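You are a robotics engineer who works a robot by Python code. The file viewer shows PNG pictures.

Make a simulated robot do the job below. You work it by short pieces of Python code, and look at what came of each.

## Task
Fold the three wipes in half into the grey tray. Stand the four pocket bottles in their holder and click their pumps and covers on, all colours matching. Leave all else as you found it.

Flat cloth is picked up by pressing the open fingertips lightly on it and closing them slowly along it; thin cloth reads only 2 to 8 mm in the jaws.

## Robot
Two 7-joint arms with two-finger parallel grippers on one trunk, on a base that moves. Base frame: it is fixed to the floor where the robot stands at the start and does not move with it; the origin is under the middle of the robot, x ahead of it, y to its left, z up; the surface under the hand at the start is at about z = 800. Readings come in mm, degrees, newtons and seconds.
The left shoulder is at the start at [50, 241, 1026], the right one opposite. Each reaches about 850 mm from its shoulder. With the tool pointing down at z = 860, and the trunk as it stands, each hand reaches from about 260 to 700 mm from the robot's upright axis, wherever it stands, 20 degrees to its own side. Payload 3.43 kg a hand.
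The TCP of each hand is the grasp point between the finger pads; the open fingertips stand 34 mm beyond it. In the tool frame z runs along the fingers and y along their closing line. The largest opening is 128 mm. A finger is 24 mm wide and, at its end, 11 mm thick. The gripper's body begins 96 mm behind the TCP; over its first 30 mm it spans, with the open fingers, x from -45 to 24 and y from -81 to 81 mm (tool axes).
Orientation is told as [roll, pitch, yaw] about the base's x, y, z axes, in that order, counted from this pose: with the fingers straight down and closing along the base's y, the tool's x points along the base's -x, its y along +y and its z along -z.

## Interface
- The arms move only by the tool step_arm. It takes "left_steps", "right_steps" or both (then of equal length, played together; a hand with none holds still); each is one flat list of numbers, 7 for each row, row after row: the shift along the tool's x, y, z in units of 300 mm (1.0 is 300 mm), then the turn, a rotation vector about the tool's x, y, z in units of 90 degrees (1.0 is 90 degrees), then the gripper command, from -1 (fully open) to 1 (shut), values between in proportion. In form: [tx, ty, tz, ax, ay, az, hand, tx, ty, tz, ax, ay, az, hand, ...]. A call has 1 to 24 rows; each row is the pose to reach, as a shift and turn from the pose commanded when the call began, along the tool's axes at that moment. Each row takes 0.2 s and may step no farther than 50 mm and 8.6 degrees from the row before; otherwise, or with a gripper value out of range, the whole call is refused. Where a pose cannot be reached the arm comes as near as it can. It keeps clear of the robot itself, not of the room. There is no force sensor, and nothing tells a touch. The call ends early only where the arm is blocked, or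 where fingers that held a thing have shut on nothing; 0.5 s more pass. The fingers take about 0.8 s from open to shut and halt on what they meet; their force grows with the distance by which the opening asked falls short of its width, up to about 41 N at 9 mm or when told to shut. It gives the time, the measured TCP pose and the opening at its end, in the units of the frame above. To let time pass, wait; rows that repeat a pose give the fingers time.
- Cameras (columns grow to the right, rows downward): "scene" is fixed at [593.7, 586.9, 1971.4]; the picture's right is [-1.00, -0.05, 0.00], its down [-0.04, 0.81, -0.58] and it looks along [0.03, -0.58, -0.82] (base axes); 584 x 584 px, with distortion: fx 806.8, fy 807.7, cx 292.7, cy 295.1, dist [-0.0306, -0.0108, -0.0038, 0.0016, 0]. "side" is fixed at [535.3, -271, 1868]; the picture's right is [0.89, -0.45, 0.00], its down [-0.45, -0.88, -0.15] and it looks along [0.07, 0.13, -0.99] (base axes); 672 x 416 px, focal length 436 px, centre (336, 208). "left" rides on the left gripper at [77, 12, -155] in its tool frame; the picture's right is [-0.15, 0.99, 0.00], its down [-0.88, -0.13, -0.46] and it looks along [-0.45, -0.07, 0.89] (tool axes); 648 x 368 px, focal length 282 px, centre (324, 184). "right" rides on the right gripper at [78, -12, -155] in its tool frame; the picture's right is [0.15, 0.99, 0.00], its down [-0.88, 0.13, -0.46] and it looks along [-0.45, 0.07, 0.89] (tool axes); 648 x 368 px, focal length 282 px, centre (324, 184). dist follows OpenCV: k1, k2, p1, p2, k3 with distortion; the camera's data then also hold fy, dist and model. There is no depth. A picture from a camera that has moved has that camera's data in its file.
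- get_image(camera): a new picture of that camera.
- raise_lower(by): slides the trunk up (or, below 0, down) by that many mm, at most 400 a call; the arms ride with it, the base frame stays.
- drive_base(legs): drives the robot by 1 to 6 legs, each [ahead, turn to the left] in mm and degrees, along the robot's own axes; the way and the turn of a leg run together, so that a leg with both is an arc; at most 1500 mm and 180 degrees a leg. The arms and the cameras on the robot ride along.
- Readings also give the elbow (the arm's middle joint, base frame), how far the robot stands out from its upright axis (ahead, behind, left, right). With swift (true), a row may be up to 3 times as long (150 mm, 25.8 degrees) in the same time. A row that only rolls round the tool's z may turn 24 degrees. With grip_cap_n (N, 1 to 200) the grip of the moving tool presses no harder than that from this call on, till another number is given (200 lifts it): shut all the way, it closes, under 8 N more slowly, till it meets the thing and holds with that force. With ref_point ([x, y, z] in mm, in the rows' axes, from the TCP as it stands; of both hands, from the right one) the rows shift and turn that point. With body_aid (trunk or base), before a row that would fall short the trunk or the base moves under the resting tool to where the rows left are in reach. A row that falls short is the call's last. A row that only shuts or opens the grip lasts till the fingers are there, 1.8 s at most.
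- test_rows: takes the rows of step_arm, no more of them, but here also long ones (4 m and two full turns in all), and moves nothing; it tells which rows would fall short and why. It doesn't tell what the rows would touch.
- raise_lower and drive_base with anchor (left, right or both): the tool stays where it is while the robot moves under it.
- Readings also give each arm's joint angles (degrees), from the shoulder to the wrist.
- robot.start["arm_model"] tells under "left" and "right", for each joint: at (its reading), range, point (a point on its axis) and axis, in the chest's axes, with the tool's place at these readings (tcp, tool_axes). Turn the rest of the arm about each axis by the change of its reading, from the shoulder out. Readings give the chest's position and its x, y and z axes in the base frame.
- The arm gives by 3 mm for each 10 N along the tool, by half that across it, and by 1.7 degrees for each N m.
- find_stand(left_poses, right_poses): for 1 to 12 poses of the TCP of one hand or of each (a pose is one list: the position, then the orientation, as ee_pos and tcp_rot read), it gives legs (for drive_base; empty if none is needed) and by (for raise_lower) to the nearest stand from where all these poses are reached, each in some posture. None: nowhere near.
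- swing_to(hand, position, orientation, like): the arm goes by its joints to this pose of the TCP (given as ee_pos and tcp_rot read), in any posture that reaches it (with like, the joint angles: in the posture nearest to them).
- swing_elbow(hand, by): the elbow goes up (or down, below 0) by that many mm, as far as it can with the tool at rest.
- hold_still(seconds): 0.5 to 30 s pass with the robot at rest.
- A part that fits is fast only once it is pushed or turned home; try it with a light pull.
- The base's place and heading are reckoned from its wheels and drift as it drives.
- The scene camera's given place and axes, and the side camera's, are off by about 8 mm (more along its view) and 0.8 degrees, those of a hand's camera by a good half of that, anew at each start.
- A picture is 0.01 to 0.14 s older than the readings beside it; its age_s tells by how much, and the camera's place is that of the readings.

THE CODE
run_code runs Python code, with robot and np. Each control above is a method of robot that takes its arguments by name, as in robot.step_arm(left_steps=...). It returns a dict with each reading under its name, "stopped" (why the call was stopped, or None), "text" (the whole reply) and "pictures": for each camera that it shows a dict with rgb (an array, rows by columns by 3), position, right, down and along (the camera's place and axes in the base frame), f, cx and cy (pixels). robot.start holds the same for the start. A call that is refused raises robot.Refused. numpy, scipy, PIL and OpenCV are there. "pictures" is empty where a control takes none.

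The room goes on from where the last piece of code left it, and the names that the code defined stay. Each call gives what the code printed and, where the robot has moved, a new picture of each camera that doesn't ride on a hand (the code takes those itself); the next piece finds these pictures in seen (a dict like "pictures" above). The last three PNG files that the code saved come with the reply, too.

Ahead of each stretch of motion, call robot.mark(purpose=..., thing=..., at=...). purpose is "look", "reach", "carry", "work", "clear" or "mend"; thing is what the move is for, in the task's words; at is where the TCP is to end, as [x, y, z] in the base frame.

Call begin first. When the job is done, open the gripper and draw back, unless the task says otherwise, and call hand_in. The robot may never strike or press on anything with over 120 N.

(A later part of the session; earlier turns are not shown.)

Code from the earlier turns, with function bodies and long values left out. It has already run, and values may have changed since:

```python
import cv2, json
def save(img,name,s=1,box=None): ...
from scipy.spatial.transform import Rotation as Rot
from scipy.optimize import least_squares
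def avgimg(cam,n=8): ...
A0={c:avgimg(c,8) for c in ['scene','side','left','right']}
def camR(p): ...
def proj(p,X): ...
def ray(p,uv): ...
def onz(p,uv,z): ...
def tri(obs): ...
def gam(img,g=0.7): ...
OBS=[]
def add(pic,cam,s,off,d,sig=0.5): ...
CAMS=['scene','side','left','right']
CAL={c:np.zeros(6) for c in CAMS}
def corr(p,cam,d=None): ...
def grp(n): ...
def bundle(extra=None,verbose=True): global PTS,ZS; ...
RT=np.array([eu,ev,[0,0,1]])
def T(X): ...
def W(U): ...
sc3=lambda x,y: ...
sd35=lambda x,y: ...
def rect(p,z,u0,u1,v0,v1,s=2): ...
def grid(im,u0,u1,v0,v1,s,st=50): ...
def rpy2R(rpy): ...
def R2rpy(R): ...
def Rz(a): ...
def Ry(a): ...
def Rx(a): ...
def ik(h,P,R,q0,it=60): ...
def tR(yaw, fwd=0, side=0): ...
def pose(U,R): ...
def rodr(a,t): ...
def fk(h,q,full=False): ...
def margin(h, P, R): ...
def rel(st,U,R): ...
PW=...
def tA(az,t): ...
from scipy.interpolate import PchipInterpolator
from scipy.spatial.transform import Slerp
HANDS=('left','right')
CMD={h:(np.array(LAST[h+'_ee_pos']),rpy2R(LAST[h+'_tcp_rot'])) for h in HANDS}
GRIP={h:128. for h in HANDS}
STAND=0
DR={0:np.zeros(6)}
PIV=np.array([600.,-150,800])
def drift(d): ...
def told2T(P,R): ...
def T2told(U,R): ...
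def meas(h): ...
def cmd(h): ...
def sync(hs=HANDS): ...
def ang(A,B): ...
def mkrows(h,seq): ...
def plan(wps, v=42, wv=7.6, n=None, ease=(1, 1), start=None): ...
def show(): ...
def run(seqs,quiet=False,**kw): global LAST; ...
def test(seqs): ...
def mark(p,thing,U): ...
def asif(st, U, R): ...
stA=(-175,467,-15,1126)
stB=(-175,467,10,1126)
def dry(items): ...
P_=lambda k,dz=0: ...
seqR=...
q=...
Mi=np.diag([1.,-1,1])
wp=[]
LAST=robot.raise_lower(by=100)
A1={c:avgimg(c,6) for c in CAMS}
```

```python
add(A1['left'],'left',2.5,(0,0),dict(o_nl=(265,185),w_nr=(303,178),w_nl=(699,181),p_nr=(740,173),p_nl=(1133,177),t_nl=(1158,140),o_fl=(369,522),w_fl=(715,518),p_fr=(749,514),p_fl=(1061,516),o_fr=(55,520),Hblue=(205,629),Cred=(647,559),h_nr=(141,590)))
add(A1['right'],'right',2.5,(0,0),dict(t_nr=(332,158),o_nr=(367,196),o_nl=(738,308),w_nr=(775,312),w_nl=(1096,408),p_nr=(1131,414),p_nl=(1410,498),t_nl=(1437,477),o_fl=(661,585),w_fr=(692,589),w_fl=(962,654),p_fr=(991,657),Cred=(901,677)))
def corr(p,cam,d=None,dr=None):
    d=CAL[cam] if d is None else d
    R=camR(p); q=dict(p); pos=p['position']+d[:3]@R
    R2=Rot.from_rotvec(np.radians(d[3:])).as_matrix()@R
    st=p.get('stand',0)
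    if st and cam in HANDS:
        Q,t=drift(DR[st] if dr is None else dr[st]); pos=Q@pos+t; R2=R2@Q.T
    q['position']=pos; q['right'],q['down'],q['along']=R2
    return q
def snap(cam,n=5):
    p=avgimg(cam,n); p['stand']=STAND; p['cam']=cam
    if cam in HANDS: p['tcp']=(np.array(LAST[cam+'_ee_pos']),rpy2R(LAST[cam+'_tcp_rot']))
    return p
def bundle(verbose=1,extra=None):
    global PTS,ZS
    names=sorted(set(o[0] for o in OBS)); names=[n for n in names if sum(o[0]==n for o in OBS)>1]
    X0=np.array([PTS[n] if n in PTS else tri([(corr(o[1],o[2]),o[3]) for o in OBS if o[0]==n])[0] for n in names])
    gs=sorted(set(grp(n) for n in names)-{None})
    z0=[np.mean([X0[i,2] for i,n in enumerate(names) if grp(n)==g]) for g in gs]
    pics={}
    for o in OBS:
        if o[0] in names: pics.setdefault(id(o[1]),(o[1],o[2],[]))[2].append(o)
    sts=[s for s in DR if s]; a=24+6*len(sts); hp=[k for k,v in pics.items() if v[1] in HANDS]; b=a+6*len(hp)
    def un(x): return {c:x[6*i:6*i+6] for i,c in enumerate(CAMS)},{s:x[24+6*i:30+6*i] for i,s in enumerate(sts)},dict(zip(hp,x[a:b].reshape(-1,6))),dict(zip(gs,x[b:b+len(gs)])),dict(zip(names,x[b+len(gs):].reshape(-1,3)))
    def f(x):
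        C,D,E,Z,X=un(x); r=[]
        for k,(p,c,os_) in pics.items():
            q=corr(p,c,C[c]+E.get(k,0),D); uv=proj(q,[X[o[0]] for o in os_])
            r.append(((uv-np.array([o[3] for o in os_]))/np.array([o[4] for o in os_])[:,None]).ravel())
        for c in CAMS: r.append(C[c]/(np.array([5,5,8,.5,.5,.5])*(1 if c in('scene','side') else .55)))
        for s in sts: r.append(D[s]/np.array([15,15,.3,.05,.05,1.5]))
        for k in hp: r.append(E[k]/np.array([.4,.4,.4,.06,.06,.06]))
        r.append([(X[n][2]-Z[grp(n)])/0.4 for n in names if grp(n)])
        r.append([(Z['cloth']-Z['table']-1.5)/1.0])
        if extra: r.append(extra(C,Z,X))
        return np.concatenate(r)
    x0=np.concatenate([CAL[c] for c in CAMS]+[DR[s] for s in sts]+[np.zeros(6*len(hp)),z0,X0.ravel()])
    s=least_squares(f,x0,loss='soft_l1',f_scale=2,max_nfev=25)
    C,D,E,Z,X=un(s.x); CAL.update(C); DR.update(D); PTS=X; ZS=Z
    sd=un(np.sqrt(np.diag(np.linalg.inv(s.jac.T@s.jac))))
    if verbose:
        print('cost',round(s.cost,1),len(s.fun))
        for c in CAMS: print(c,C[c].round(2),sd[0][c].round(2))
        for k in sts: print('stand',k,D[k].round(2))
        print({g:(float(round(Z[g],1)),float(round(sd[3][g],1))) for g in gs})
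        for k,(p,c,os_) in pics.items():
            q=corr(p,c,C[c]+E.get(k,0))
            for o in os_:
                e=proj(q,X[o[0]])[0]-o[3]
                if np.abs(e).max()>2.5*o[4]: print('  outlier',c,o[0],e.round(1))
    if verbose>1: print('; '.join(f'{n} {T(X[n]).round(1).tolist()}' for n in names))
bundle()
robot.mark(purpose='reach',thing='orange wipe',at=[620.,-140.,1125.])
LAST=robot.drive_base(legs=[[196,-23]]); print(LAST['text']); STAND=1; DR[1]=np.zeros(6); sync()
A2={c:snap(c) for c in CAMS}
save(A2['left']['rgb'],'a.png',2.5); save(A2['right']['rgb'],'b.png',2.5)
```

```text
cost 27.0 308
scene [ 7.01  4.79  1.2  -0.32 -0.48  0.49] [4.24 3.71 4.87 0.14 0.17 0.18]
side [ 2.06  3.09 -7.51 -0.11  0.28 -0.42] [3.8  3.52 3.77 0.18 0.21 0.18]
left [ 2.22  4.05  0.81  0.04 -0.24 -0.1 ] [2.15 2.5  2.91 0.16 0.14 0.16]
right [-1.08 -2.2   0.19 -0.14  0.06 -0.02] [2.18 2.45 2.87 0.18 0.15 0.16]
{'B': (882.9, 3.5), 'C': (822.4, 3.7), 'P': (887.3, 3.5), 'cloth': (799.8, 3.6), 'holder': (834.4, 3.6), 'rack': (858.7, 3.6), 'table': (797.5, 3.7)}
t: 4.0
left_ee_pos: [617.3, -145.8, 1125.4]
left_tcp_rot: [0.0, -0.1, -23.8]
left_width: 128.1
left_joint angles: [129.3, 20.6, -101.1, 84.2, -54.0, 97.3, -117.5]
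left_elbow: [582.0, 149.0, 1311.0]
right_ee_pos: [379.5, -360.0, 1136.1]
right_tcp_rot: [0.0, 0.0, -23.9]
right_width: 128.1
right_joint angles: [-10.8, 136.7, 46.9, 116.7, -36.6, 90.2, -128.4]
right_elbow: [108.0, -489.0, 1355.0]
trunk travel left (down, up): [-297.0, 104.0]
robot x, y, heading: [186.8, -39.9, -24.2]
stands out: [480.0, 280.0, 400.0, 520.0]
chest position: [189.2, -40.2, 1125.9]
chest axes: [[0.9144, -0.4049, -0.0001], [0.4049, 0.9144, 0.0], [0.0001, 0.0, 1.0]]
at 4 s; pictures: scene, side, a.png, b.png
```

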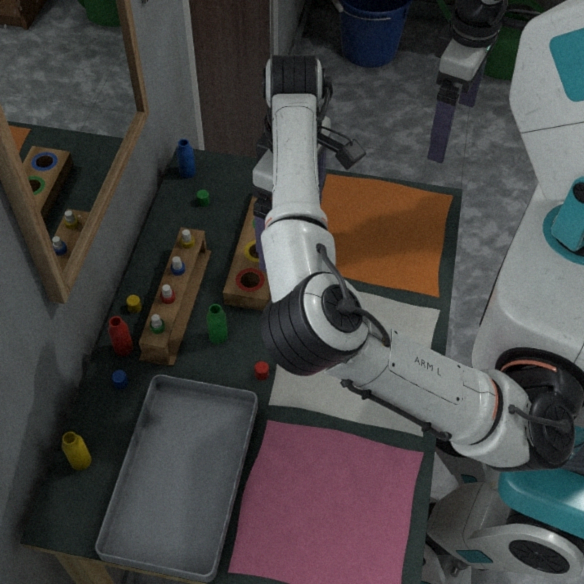

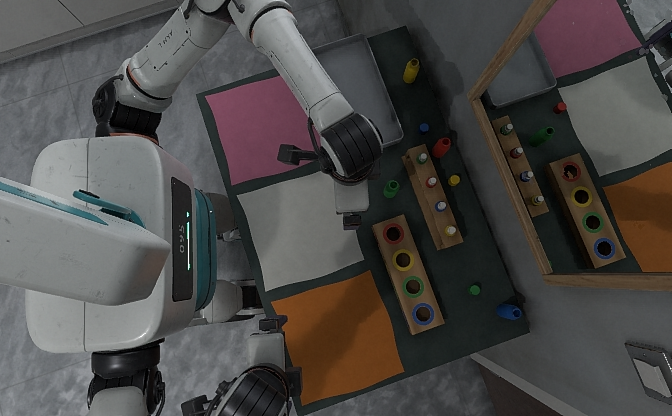

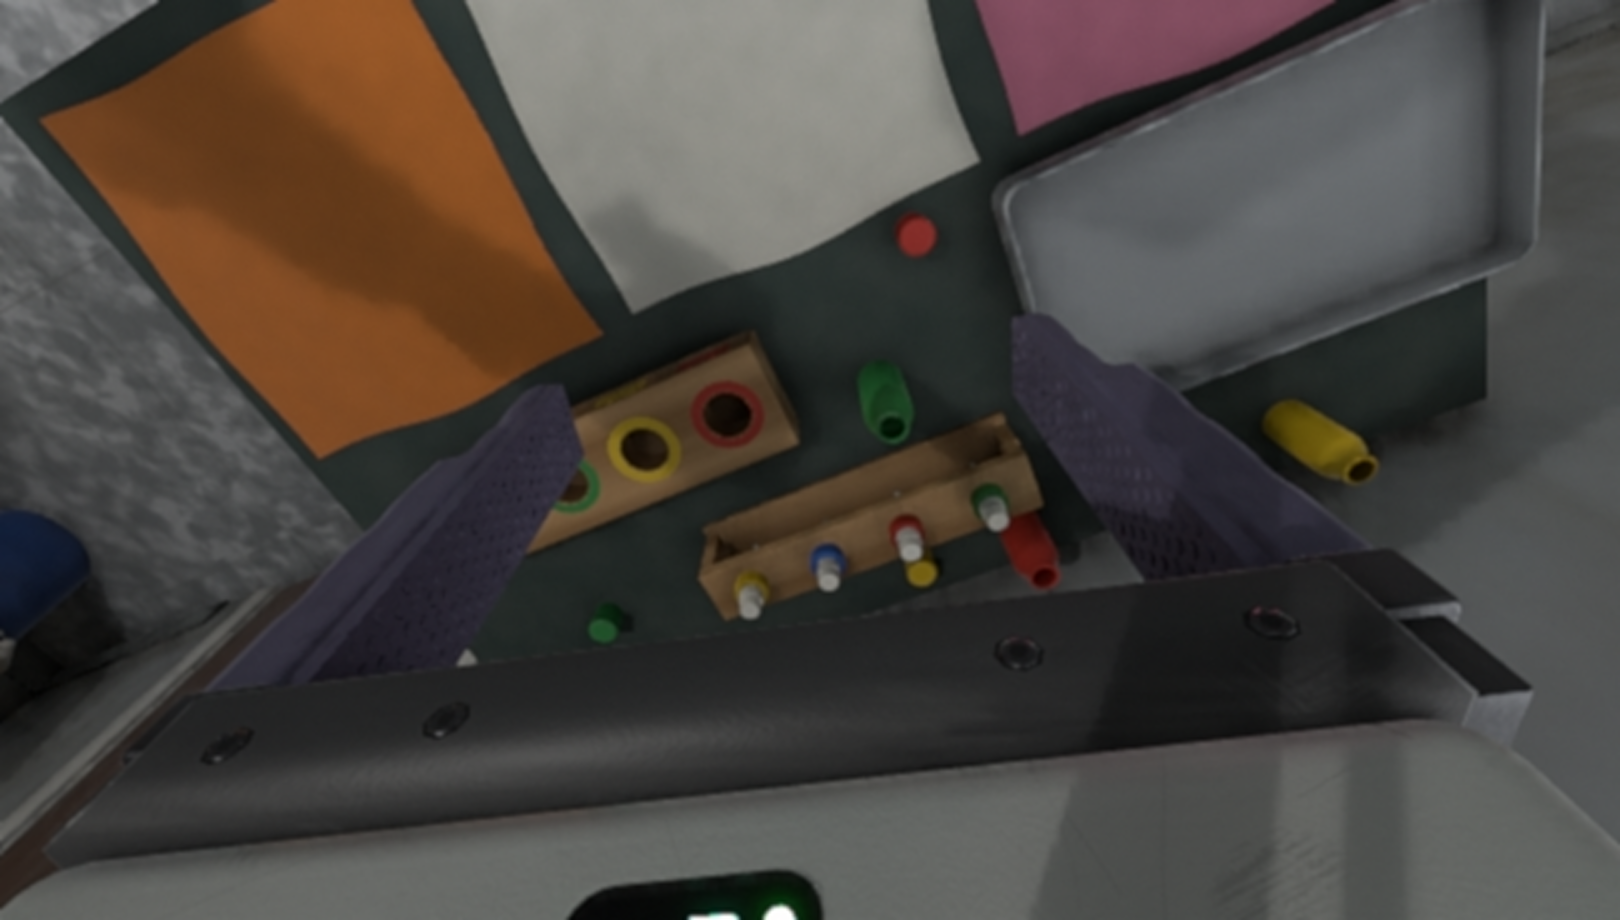

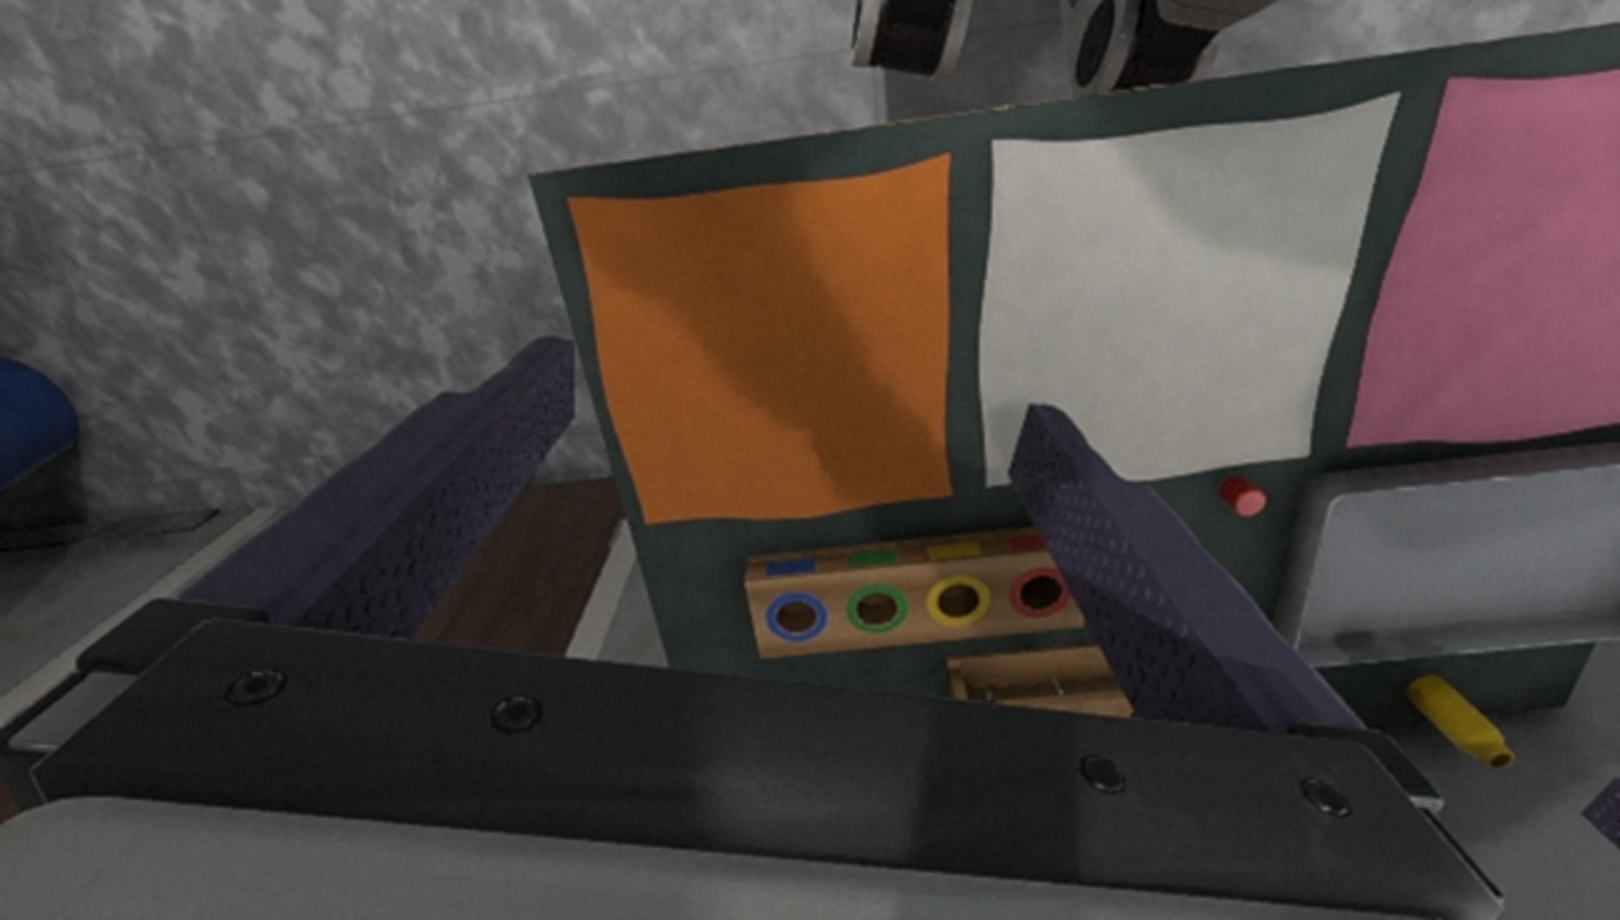

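```python
add(A2['left'],'left',2.5,(0,0),dict(o_nr=(40,120),o_fr=(318,459),o_fl=(604,334),w_fr=(634,314),w_fl=(980,160),p_fr=(1020,136),Cred=(917,236),Hred=(728,413),Hyellow=(644,450),Bgreen=(892,427),Byellow=(1361,469),Bred=(1044,576),Cgreen=(602,629),Cyellow=(921,572),Pyellow=(749,608),Pblue=(828,579),Pred=(911,549),Pgreen=(996,518),h_fl=(798,444)))
add(A2['right'],'right',2.5,(0,0),dict(t_nr=(529,176),o_nr=(568,197),o_nl=(950,153),o_fr=(646,524),o_fl=(952,494),w_nr=(992,140),w_nl=(1401,92),w_fl=(1311,456),w_fr=(986,487),p_nr=(1448,79),p_fr=(1347,447),Hblue=(796,617),Hgreen=(877,609),Hyellow=(958,601),Hred=(1040,593),Cred=(1249,501),h_fr=(760,658),h_nr=(745,581),Byellow=(1501,759)))
bundle(2)
def stand():
    U,R=told2T(np.array(LAST['chest position']),np.array(LAST['chest axes']).T); return (U[0],U[1],np.degrees(np.arctan2(R[1,0],R[0,0])),U[2])
print(stand())
def pinchpts(c,inset=30):
    l=(T(PTS[c+'_nl'])+T(PTS[c+'_fl']))/2; r=(T(PTS[c+'_nr'])+T(PTS[c+'_fr']))/2
    d=(l-r)/np.linalg.norm(l-r); return l-inset*d,r+inset*d
l,r=pinchpts('o'); print(l,r)
LEAN=5
UR=np.array([r[0],r[1],940.]); RR=tR(-90,0,LEAN); UL=np.array([l[0],l[1],940.]); RL=tR(90,0,-LEAN)
q,e,a=ik('right',*rel(stand(),UR,RR),[110,60,-95,105,-70,95,-60]); print(q,e,a)
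q0=np.array(LAST['right_joint angles'])
for s in np.linspace(0,1,9):
    p,R,pts,_=fk('right',q0+(q-q0)*s,True); print(p.round(),pts[3].round(),R[:,2].round(2))
```

```text
cost 41.9 402
scene [ 5.18  7.6   3.34 -0.4  -0.6   0.54] [3.84 3.73 4.66 0.13 0.15 0.18]
side [ 3.33  3.53 -6.43 -0.15  0.43 -0.46] [3.72 3.43 3.56 0.17 0.19 0.18]
left [ 2.14  4.23 -0.89 -0.03 -0.35 -0.17] [2.09 2.43 2.81 0.13 0.12 0.16]
right [-1.02 -2.67 -0.25 -0.12 -0.08 -0.03] [2.12 2.46 2.84 0.14 0.12 0.16]
stand 1 [ 2.99  2.88  0.04  0.02 -0.02  0.46]
{'B': (881.8, 3.5), 'C': (822.2, 3.6), 'P': (886.5, 3.5), 'cloth': (800.8, 3.6), 'holder': (834.6, 3.6), 'rack': (858.2, 3.6), 'table': (798.6, 3.7)}
Bblue [540.2, 68.3, 881.8]; Bgreen [385.2, 430.5, 881.9]; Bred [537.0, 487.0, 881.8]; Byellow [538.0, 697.9, 881.7]; Cblue [519.7, 550.9, 822.2]; Cgreen [488.4, 137.8, 822.2]; Cred [295.3, 488.4, 822.2]; Cyellow [542.4, 402.0, 822.2]; Hblue [351.1, 128.1, 834.7]; Hgreen [351.4, 194.6, 834.6]; Hred [351.6, 326.9, 834.5]; Hyellow [351.6, 260.6, 834.6]; Pblue [473.5, 348.2, 886.5]; Pgreen [473.8, 469.6, 886.4]; Pred [473.8, 409.1, 886.5]; Pyellow [473.1, 287.6, 886.5]; h_fl [391.8, 362.4, 834.6]; h_fr [390.9, 92.3, 834.6]; h_nl [310.7, 361.7, 834.6]; h_nr [311.0, 92.2, 834.5]; o_fl [271.8, 265.0, 800.9]; o_fr [267.7, 15.2, 800.8]; o_nl [19.9, 272.2, 800.6]; o_nr [15.4, 22.1, 800.8]; p_fl [272.8, 819.0, 800.9]; p_fr [268.5, 569.7, 800.6]; p_nl [20.1, 826.8, 800.8]; p_nr [15.7, 576.3, 801.0]; r_fl [495.4, 503.5, 858.2]; r_fr [495.0, 254.3, 858.2]; r_nl [451.6, 503.0, 858.3]; t_nl [-1.4, 838.7, 798.5]; t_nr [-1.1, -0.1, 798.6]; w_fl [272.3, 542.4, 800.9]; w_fr [268.4, 292.2, 800.8]; w_nl [19.6, 549.3, 800.7]; w_nr [15.6, 298.6, 800.8]
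(np.float64(-175.23543326669605), np.float64(465.4655223932283), np.float64(-15.535500963068376), np.float64(1125.8535969763846))
[145.33576247 238.59633863 800.74846464] [142.08274036  48.60864542 800.79882867]
[102.89888972  67.24244293 -96.48620478 108.71148548 -79.05866282  91.34402535 -63.95482813] 1.9895196601282805e-13 4.5259405037189744e-14
[ 303. -215.   10.] [ 108. -443.  229.] [-0.  0. -1.]
[ 320. -292.   17.] [  56. -479.  199.] [ 0.1   0.07 -0.99]
[ 323. -353.    2.] [  22. -509.  154.] [ 0.16  0.15 -0.98]
[ 327. -389.  -33.] [  10. -532.  101.] [ 0.18  0.25 -0.95]
[ 339. -397.  -76.] [  22. -546.   52.] [ 0.17  0.33 -0.93]
[ 358. -380. -118.] [  53. -551.   15.] [ 0.12  0.38 -0.92]
[ 379. -351. -151.] [  97. -548.   -3.] [ 0.05  0.37 -0.93]
[ 399. -325. -174.] [ 144. -537.    2.] [-0.01  0.27 -0.96]
[ 417. -317. -186.] [ 185. -519.   29.] [-0.02  0.08 -1.  ]
at 4 s; pictures: none, as the robot has not moved
```

```python
Pt,Rt_=T2told(UR,RR)
mark('reach','orange wipe',UR)
LAST=robot.swing_to(hand='right',position=[float(x) for x in Pt],orientation=[float(x) for x in R2rpy(Rt_)],like=[float(x) for x in q]); print(LAST['text'])
CMD['right']=(Pt,Rt_)
A3r=snap('right')
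s=plan({'left':[(UL+[25,25,70],tR(65,0,-LEAN),70),(UL,RL,48)],'right':[(None,None,70),(None,None,48)]})
rr=test(s)
if 'every row' in rr['text']:
    mark('reach','orange wipe',UL); run(s)
    A3={c:snap(c) for c in CAMS}
    save(A3['left']['rgb'],'a.png',2.5); save(A3['right']['rgb'],'b.png',2.5); save(A3r['rgb'],'c.png',2.5)
```

```text
t: 8.3
left_ee_pos: [617.3, -145.8, 1125.8]
left_tcp_rot: [0.0, -0.1, -23.8]
left_width: 128.1
left_joint angles: [129.6, 20.4, -101.2, 83.8, -53.8, 97.6, -117.7]
left_elbow: [581.0, 148.0, 1310.0]
right_ee_pos: [442.8, -498.4, 940.6]
right_tcp_rot: [-0.1, 5.1, -98.5]
right_width: 128.1
right_joint angles: [99.9, 67.2, -92.4, 108.6, -79.6, 92.9, -63.6]
right_elbow: [149.1, -591.0, 1147.0]
trunk travel left (down, up): [-297.0, 104.0]
robot x, y, heading: [186.9, -39.9, -24.2]
stands out: [500.0, 280.0, 400.0, 580.0]
chest position: [189.1, -40.2, 1123.7]
chest axes: [[0.9143, -0.405, 0.0001], [0.405, 0.9143, 0.0], [-0.0001, 0.0, 1.0]]
every row is in reach
left U [145.2 238.3 939.8] err [-0.1 -0.3 -0.2] [ 0.  -0.1  0.2] w 46.9 q [127.6, -13.7, -118.8, 85.3, -45.1, 57.7, 3.4]
right U [142.4  48.7 939.9] err [ 0.3  0.1 -0.1] [-0.1  0.2 -0.1] w 46.9 q [99.6, 67.2, -92.5, 108.6, -80.0, 92.8, -63.6]
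t 12.2 chest [189.2, -40.3, 1125.8]
at 12 s; pictures: scene, side, a.png, b.png, c.png
```

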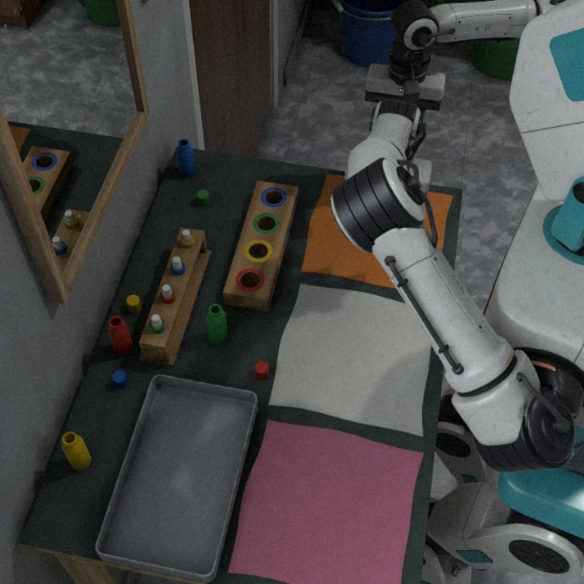

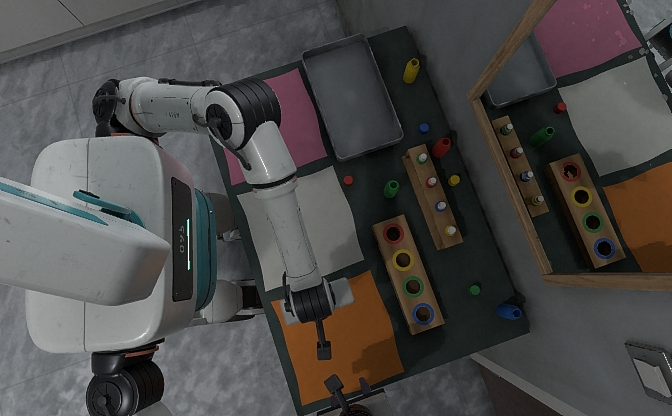

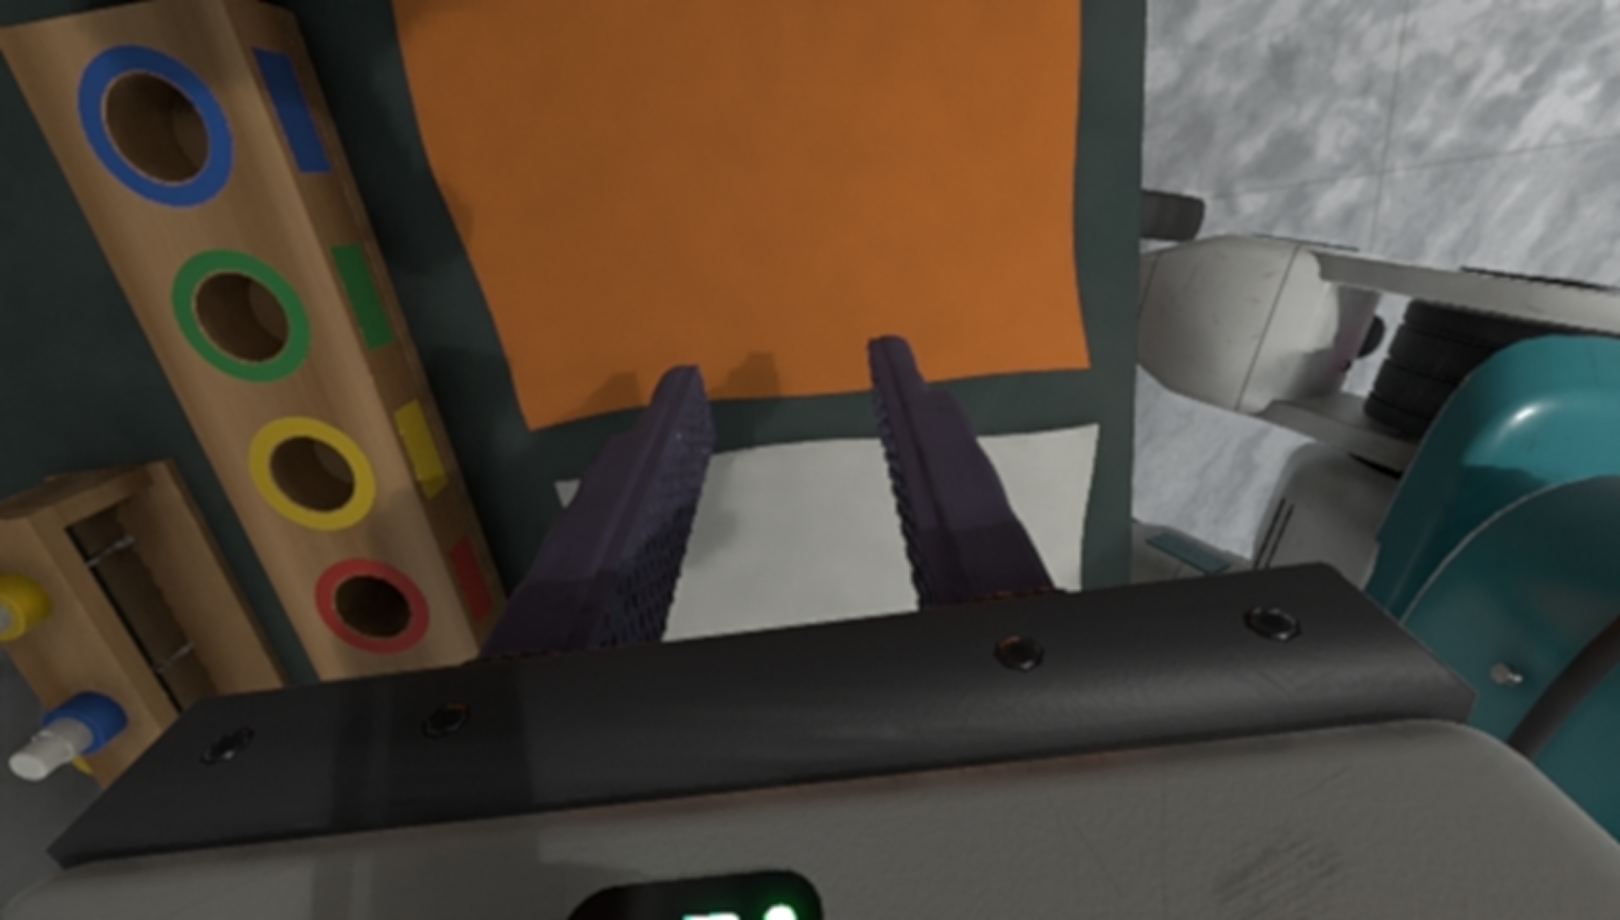

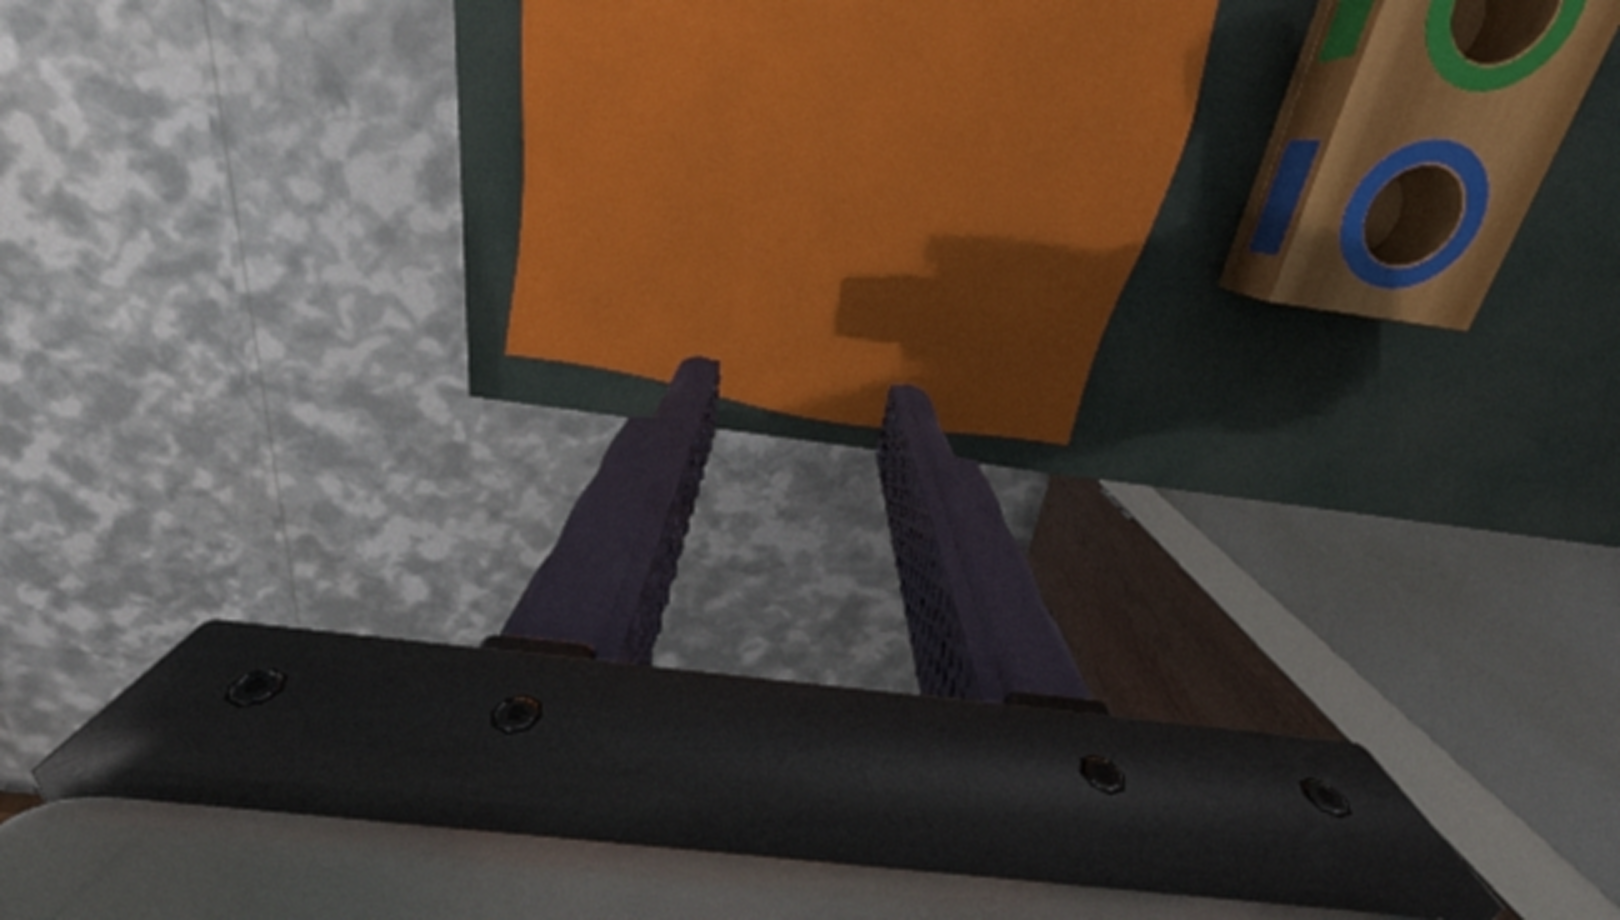

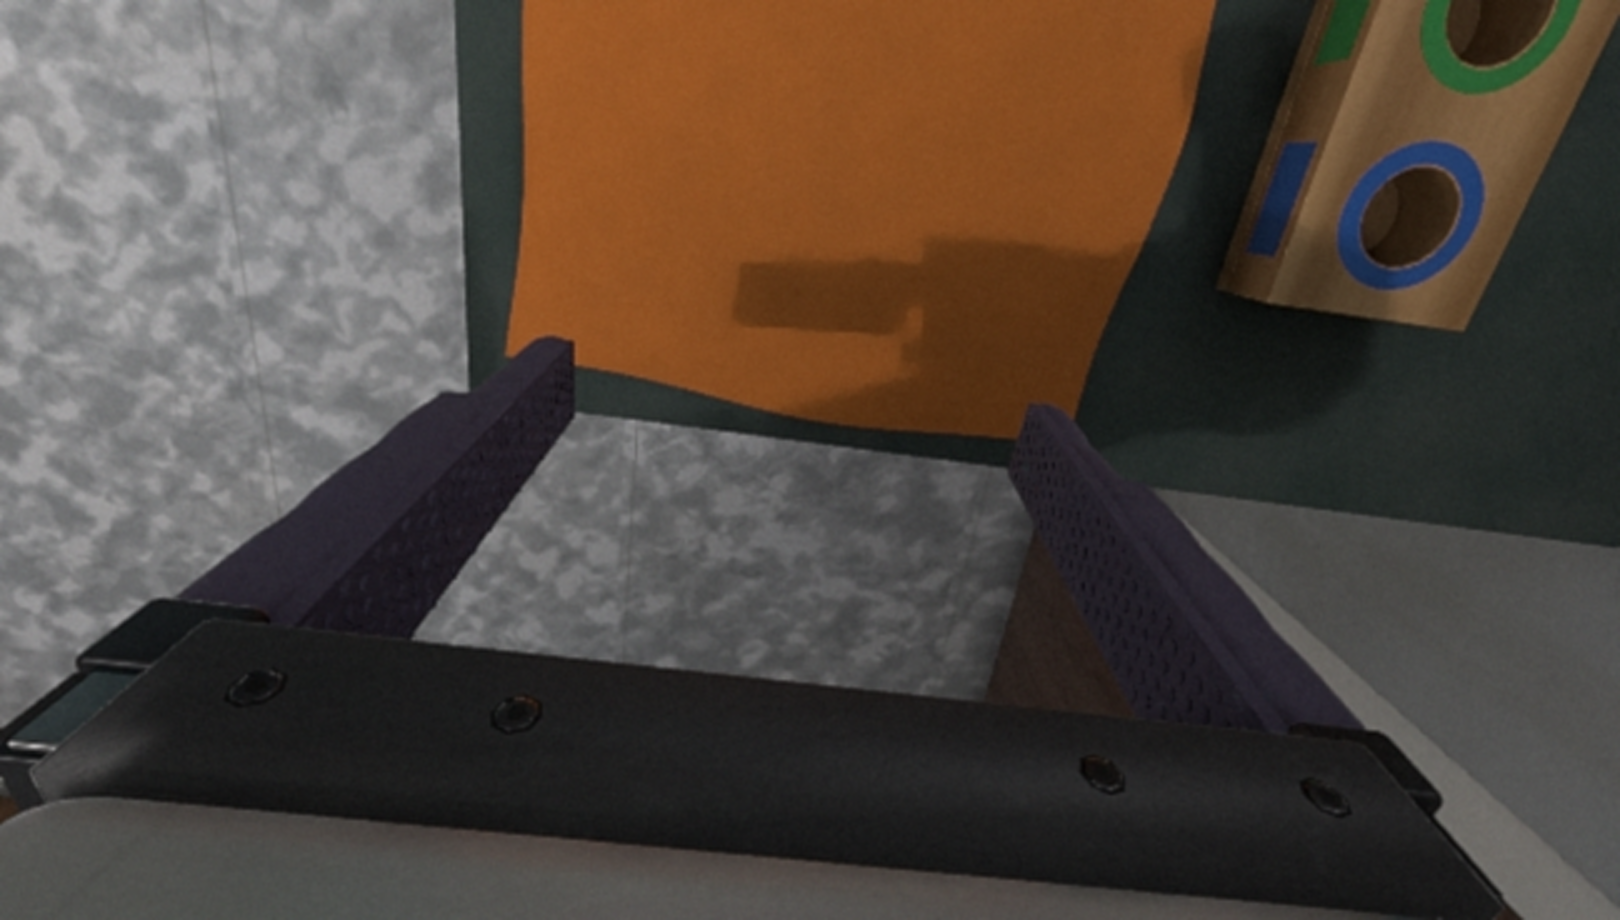

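```python
from scipy.ndimage import map_coordinates, gaussian_filter1d
def samp(p,X):
    uv=proj(p,X)-0.5
    im=p['rgb'].astype(float)
    return np.stack([map_coordinates(im[...,c],[uv[:,1],uv[:,0]],order=1,mode='constant',cval=np.nan) for c in range(3)],1)
def circfit(pc,C,r0,dr=4,keep=None,it=3,feat=None,sign=0,fixr=None):
    # horizontal circle about C (world) ; returns centre, radius, rms, n
    C=np.array(C,float); th=np.radians(np.arange(0,360,4)); 
    if keep is not None: th=th[keep(np.degrees(th))]
    dirs=np.stack([np.cos(th),np.sin(th),0*th],1)@RT
    for k in range(it):
        rs=np.arange(r0-dr,r0+dr,0.1); X=C+dirs[:,None,:]*rs[None,:,None]
        V=samp(pc,X.reshape(-1,3)).reshape(len(th),len(rs),3)
        mmpx=np.linalg.norm(C-pc['position'])/pc['f']
        if feat is None: G=np.linalg.norm(gaussian_filter1d(V,mmpx*5,axis=1,order=1),axis=2)
        else:
            G=gaussian_filter1d(feat(V),mmpx*5,axis=1,order=1); G=np.abs(G) if sign==0 else G*sign
        ok=~np.isnan(G).any(1); G=np.nan_to_num(G); j=G.argmax(1); g=G.max(1)
        ok&=(j>1)&(j<len(rs)-2)&(g>0.4*np.median(g[ok]))
        pts=(dirs*rs[j][:,None])[ok][:,:2]
        s=least_squares(lambda x:np.linalg.norm(pts-x[:2],axis=1)-(fixr or x[2]),[0,0,r0],loss='cauchy',f_scale=0.25*mmpx)
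        C=C+[s.x[0],s.x[1],0]; r0=fixr or s.x[2]; dr=max(1.5*mmpx,dr*0.6,1.5)
    inl=np.abs(s.fun)<0.6*mmpx
    return C,r0,np.sqrt(np.mean(s.fun[inl]**2)),int(inl.sum())
def ringobs(p,cam,cols,sig=0.2):
    pc=corr(p,cam)
    for c in cols:
        C,r,e,n=circfit(pc,PTS['H'+c],26,5 if cam in HANDS else 4)
        print(cam,c,T(C).round(1),round(r,2),round(e,2),n)
        OBS[:]=[o for o in OBS if not(o[0]=='H'+c and o[1] is p)]
        if n>40: OBS.append(('H'+c,p,cam,proj(pc,C)[0],sig))
COLS=['blue','green','yellow','red']
add(A3['left'],'left',2.5,(0,0),dict(o_fl=(530,431),o_nl=(1089,367),w_nr=(1098,423),w_fr=(556,483)))
add(A3['right'],'right',2.5,(0,0),dict(o_nr=(505,355),t_nr=(470,395),o_fr=(1069,445),h_nr=(1273,302),h_fr=(1469,330),Hblue=(1415,213)))
add(A3['left'],'left',2.5,(0,0),dict(Hblue=(156,127),Hgreen=(242,317),Hyellow=(313,474),Hred=(373,606)),1.5)
bundle(0)
ringobs(A3['left'],'left',COLS); ringobs(A3['right'],'right',['blue']); ringobs(A0['scene'],'scene',COLS); ringobs(A0['side'],'side',COLS); ringobs(A2['right'],'right',COLS[:3]); ringobs(A2['left'],'left',COLS[2:])
bundle(1)
def tips(p1,p2):
    rows=[]
    for p,bs in ((p1,[(200,115),(385,115)] ),(p2,[(250,125),(335,125)])):
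        rows.append(np.hstack([cv2.resize(gam(p['rgb'],0.55)[b[1]:b[1]+80,b[0]:b[0]+50],None,fx=8,fy=8,interpolation=cv2.INTER_CUBIC) for b in bs]))
    return np.hstack(rows)
save(tips(A1['left'],A3['left']),'a.png'); save(tips(A1['right'],A3['right']),'b.png')
```

```text
left blue [351.4 132.9 837. ] 25.22 0.09 90
left green [351.6 198.8 836.8] 25.08 0.11 90
left yellow [351.6 264.7 836.7] 25.45 0.12 90
left red [351.5 330.3 836.7] 25.18 0.15 90
right blue [350. 132. 837.] 25.18 0.11 90
scene blue [350.7 132.7 837. ] 25.16 0.26 90
scene green [350.9 198.7 836.8] 25.2 0.26 90
scene yellow [351.2 264.4 836.7] 25.39 0.25 90
scene red [351.2 330.5 836.7] 25.23 0.33 90
side blue [350.5 132.5 837. ] 25.17 0.35 90
side green [350.8 198.1 836.8] 25.18 0.29 90
side yellow [351.  264.  836.7] 25.5 0.31 90
side red [351.1 329.8 836.7] 25.21 0.3 90
right blue [350.7 132.5 837. ] 24.99 0.27 90
right green [351.2 198.3 836.8] 24.9 0.25 90
right yellow [351.7 264.2 836.7] 25.5 0.3 90
left yellow [351.7 263.8 836.7] 25.54 0.19 90
left red [351.7 329.7 836.7] 25.02 0.17 90
cost 50.3 442
scene [ 4.87  8.23  3.08 -0.37 -0.59  0.48] [3.21 3.33 3.26 0.12 0.13 0.15]
side [ 3.    1.15 -4.81 -0.19  0.45 -0.5 ] [3.31 3.03 2.99 0.16 0.18 0.14]
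left [ 4.82  4.39 -0.93  0.07 -0.34 -0.22] [0.76 1.24 2.45 0.1  0.09 0.12]
right [ 1.76 -1.4   0.61 -0.07 -0.11 -0.09] [0.82 1.27 2.43 0.11 0.09 0.12]
stand 1 [ 1.4   4.02 -0.02  0.04 -0.03  0.39]
{'B': (883.4, 2.8), 'C': (823.9, 2.8), 'P': (888.0, 2.8), 'cloth': (802.2, 2.7), 'holder': (836.3, 2.7), 'rack': (860.0, 2.8), 'table': (800.3, 2.7)}
at 12 s; pictures: a.png, b.png
```

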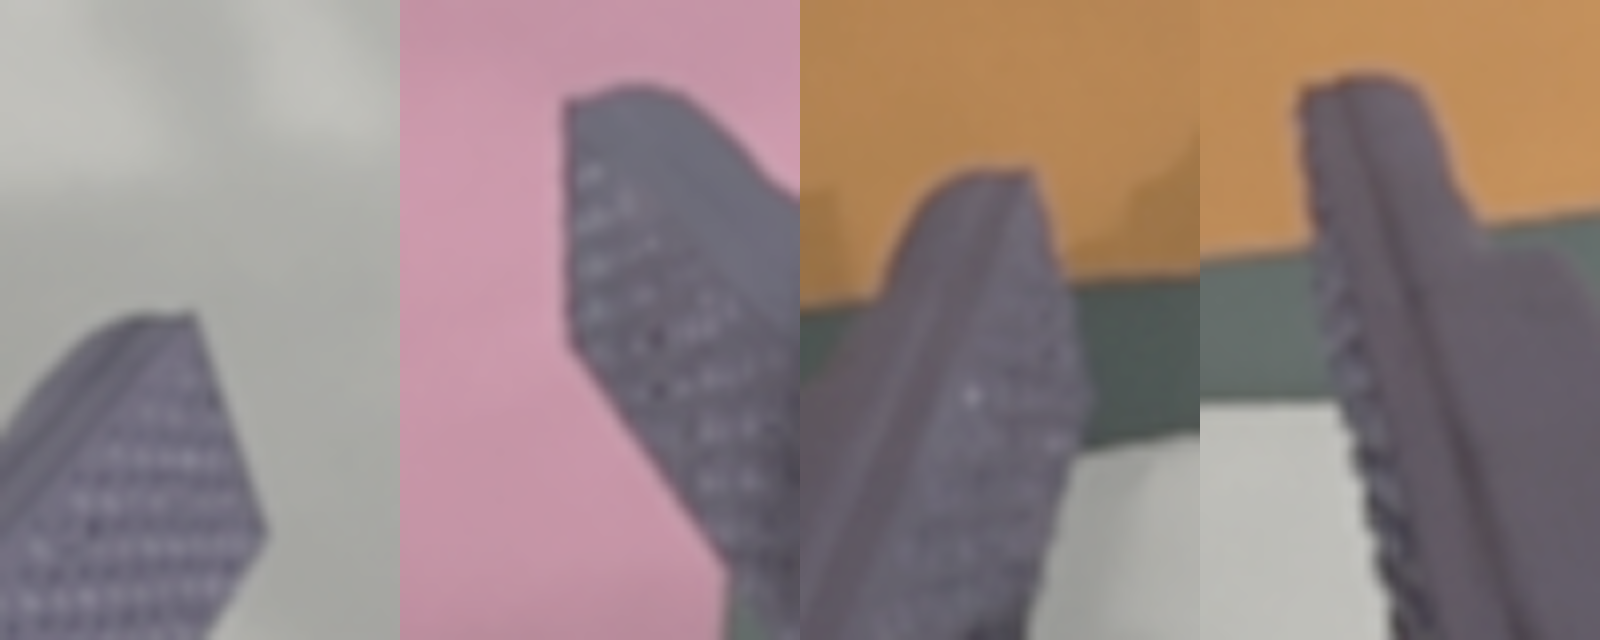

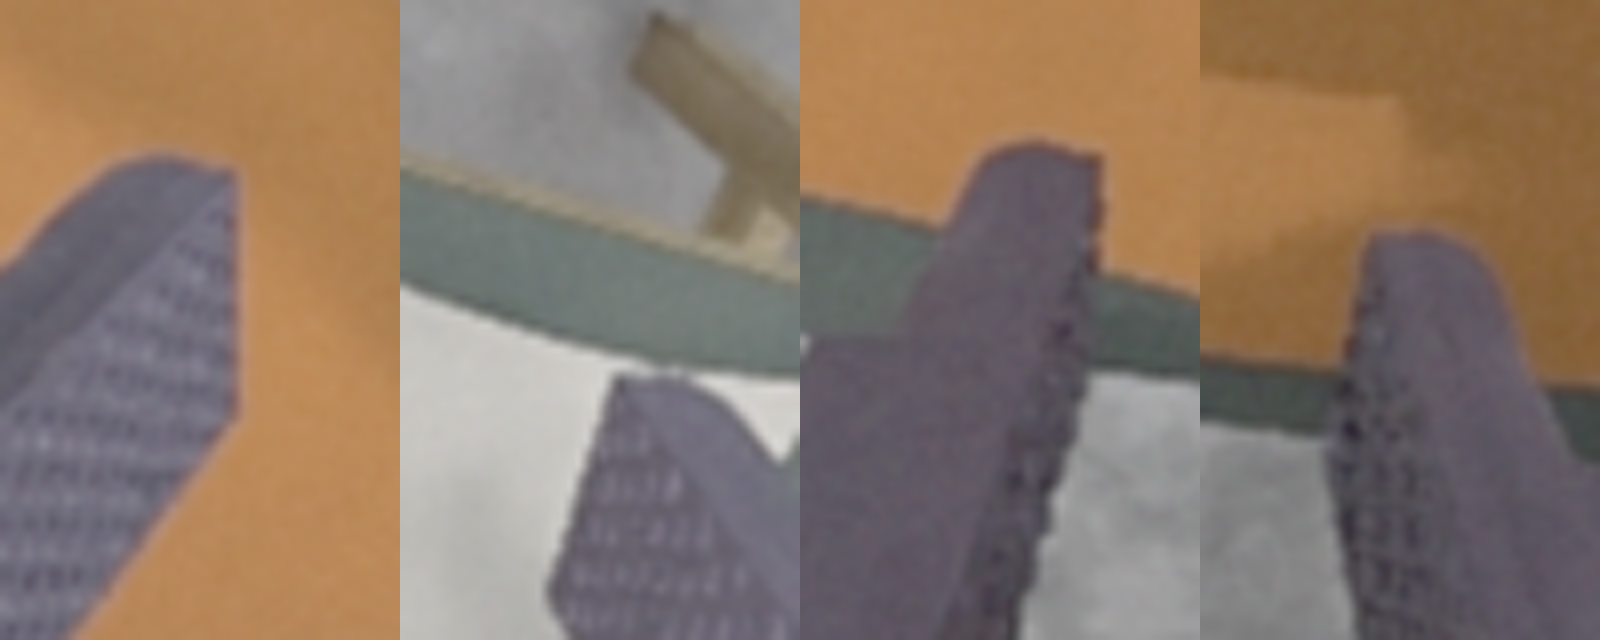

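```python
def toolcam(p):
    P,R=p['tcp']; q=dict(p); q['position']=R.T@(p['position']-P)
    for k in('right','down','along'): q[k]=R.T@p[k]
    q['stand']=0; return q
TC={h:toolcam(A3[h]) for h in HANDS}
for h in HANDS: print(TC[h]['position'],camR(TC[h]).round(4))
bx=[(200,115),(385,115),(250,125),(335,125)]
TIP={'left':[((195,312),(271,537)),((562,98),(567,345)),((1033,168),(1095,400)),((1296,88),None)],'right':[((239,170),(241,418)),((615,374),(546,598)),((1104,156),None),((1370,234),(1325,462))]}
TO={h:[] for h in HANDS}
for h in HANDS:
    for i,pr in enumerate(TIP[h]):
        for sx,uv in zip((1,-1),pr):
            if uv: TO[h].append((sx,(-1,1)[i%2],(128.1,46.9)[i//2],np.array([(uv[0]-400*i)/8+bx[i][0],uv[1]/8+bx[i][1]])))
def tipres(C,a,de,z=34):
    r=[]
    for h in HANDS:
        q=corr(TC[h],h,C[h]); r.append((proj(q,[(sx*a,sy*(w/2+de),z) for sx,sy,w,uv in TO[h]])-np.array([o[3] for o in TO[h]])).ravel())
    return np.concatenate(r)
def ff(x):
    C={'left':CAL['left']+np.r_[x[:3],0,0,0],'right':CAL['right']+np.r_[x[3:6],0,0,0]}
    return tipres(C,x[6],x[7])
s=least_squares(ff,[0]*6+[11,0]); print(s.x.round(2),s.fun.round(1))
```

```text
[  78.0343661    11.09112955 -155.61052199] [[-0.1488  0.9888 -0.0015]
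 [-0.8808 -0.1331 -0.4545]
 [-0.4497 -0.0663  0.8907]]
[  77.87717317  -11.4663817  -155.67799456] [[ 0.1453  0.9894  0.0002]
 [-0.8805  0.1293 -0.456 ]
 [-0.4513  0.0661  0.8899]]
[ 0.25 -0.29  0.91  0.45 -0.56  0.19 11.61  0.84] [ 0.1  0.   0.   0.3 -0.   0.  -0.  -0.1  0.4 -0.1 -0.6 -0.   0.1 -0.1 -0.2  0.3 -0.2 -0.1 -0.1 -0.1 -0.2 -0.1  0.4  0.1  0.3 -0.2 -0.2  0.1]
at 12 s; pictures: none, as the robot has not moved
```

```python
EX=lambda C,Z,X: tipres(C,11.6,0.8)/0.6
bundle(1,EX)
l,r=pinchpts('o'); print(l,r)
ZP=ZS['table']+33.3
UL=np.array([l[0],l[1]+2,ZP]); UR=np.array([r[0],r[1]-2,ZP])
s=plan({'left':[(UL+[0,0,12],RL,48),(UL,RL,48)],'right':[(UR+[0,0,12],RR,48),(UR,RR,48)]},v=[35,9])
print([round(x[0][2],1) for x in s['left']])
mark('reach','orange wipe',UL); run(s)
A4={c:snap(c) for c in HANDS}
save(A4['left']['rgb'],'a.png',2); save(A4['right']['rgb'],'b.png',2)
```

```text
cost 52.6 470
scene [ 4.67  8.8   3.58 -0.37 -0.6   0.48] [3.11 3.11 2.33 0.12 0.13 0.12]
side [ 3.    0.91 -4.02 -0.18  0.45 -0.51] [3.29 2.94 1.32 0.15 0.17 0.1 ]
left [ 5.15  4.16 -0.04  0.06 -0.32 -0.21] [0.34 0.37 0.51 0.09 0.08 0.08]
right [ 2.34 -2.08  1.17 -0.05 -0.06 -0.08] [0.34 0.36 0.49 0.08 0.07 0.08]
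stand 1 [ 1.33  3.98  0.01  0.04 -0.02  0.39]
{'B': (882.5, 1.0), 'C': (823.0, 1.1), 'P': (887.1, 1.1), 'cloth': (801.3, 0.8), 'holder': (835.4, 0.8), 'rack': (859.1, 1.3), 'table': (799.4, 1.0)}
[145.49186593 242.12035301 801.24009509] [141.99917159  52.794872   801.31178169]
[np.float64(918.8), np.float64(886.4), np.float64(856.6), np.float64(840.7), np.float64(833.8), np.float64(832.7)]
left U [145.2 243.9 836.1] err [-0.3 -0.2  3.4] [-0.1 -0.1  0.1] w 46.9 q [109.1, -13.2, -119.5, 85.9, -67.1, 54.7, 13.8]
right U [141.8  50.7 835.9] err [-0.2 -0.1  3.2] [-0.2  0.1 -0.2] w 46.9 q [88.5, 66.4, -98.7, 108.1, -89.3, 78.6, -64.2]
t 13.6 chest [188.6, -39.5, 1127.3]
at 14 s; pictures: scene, side, a.png, b.png
```

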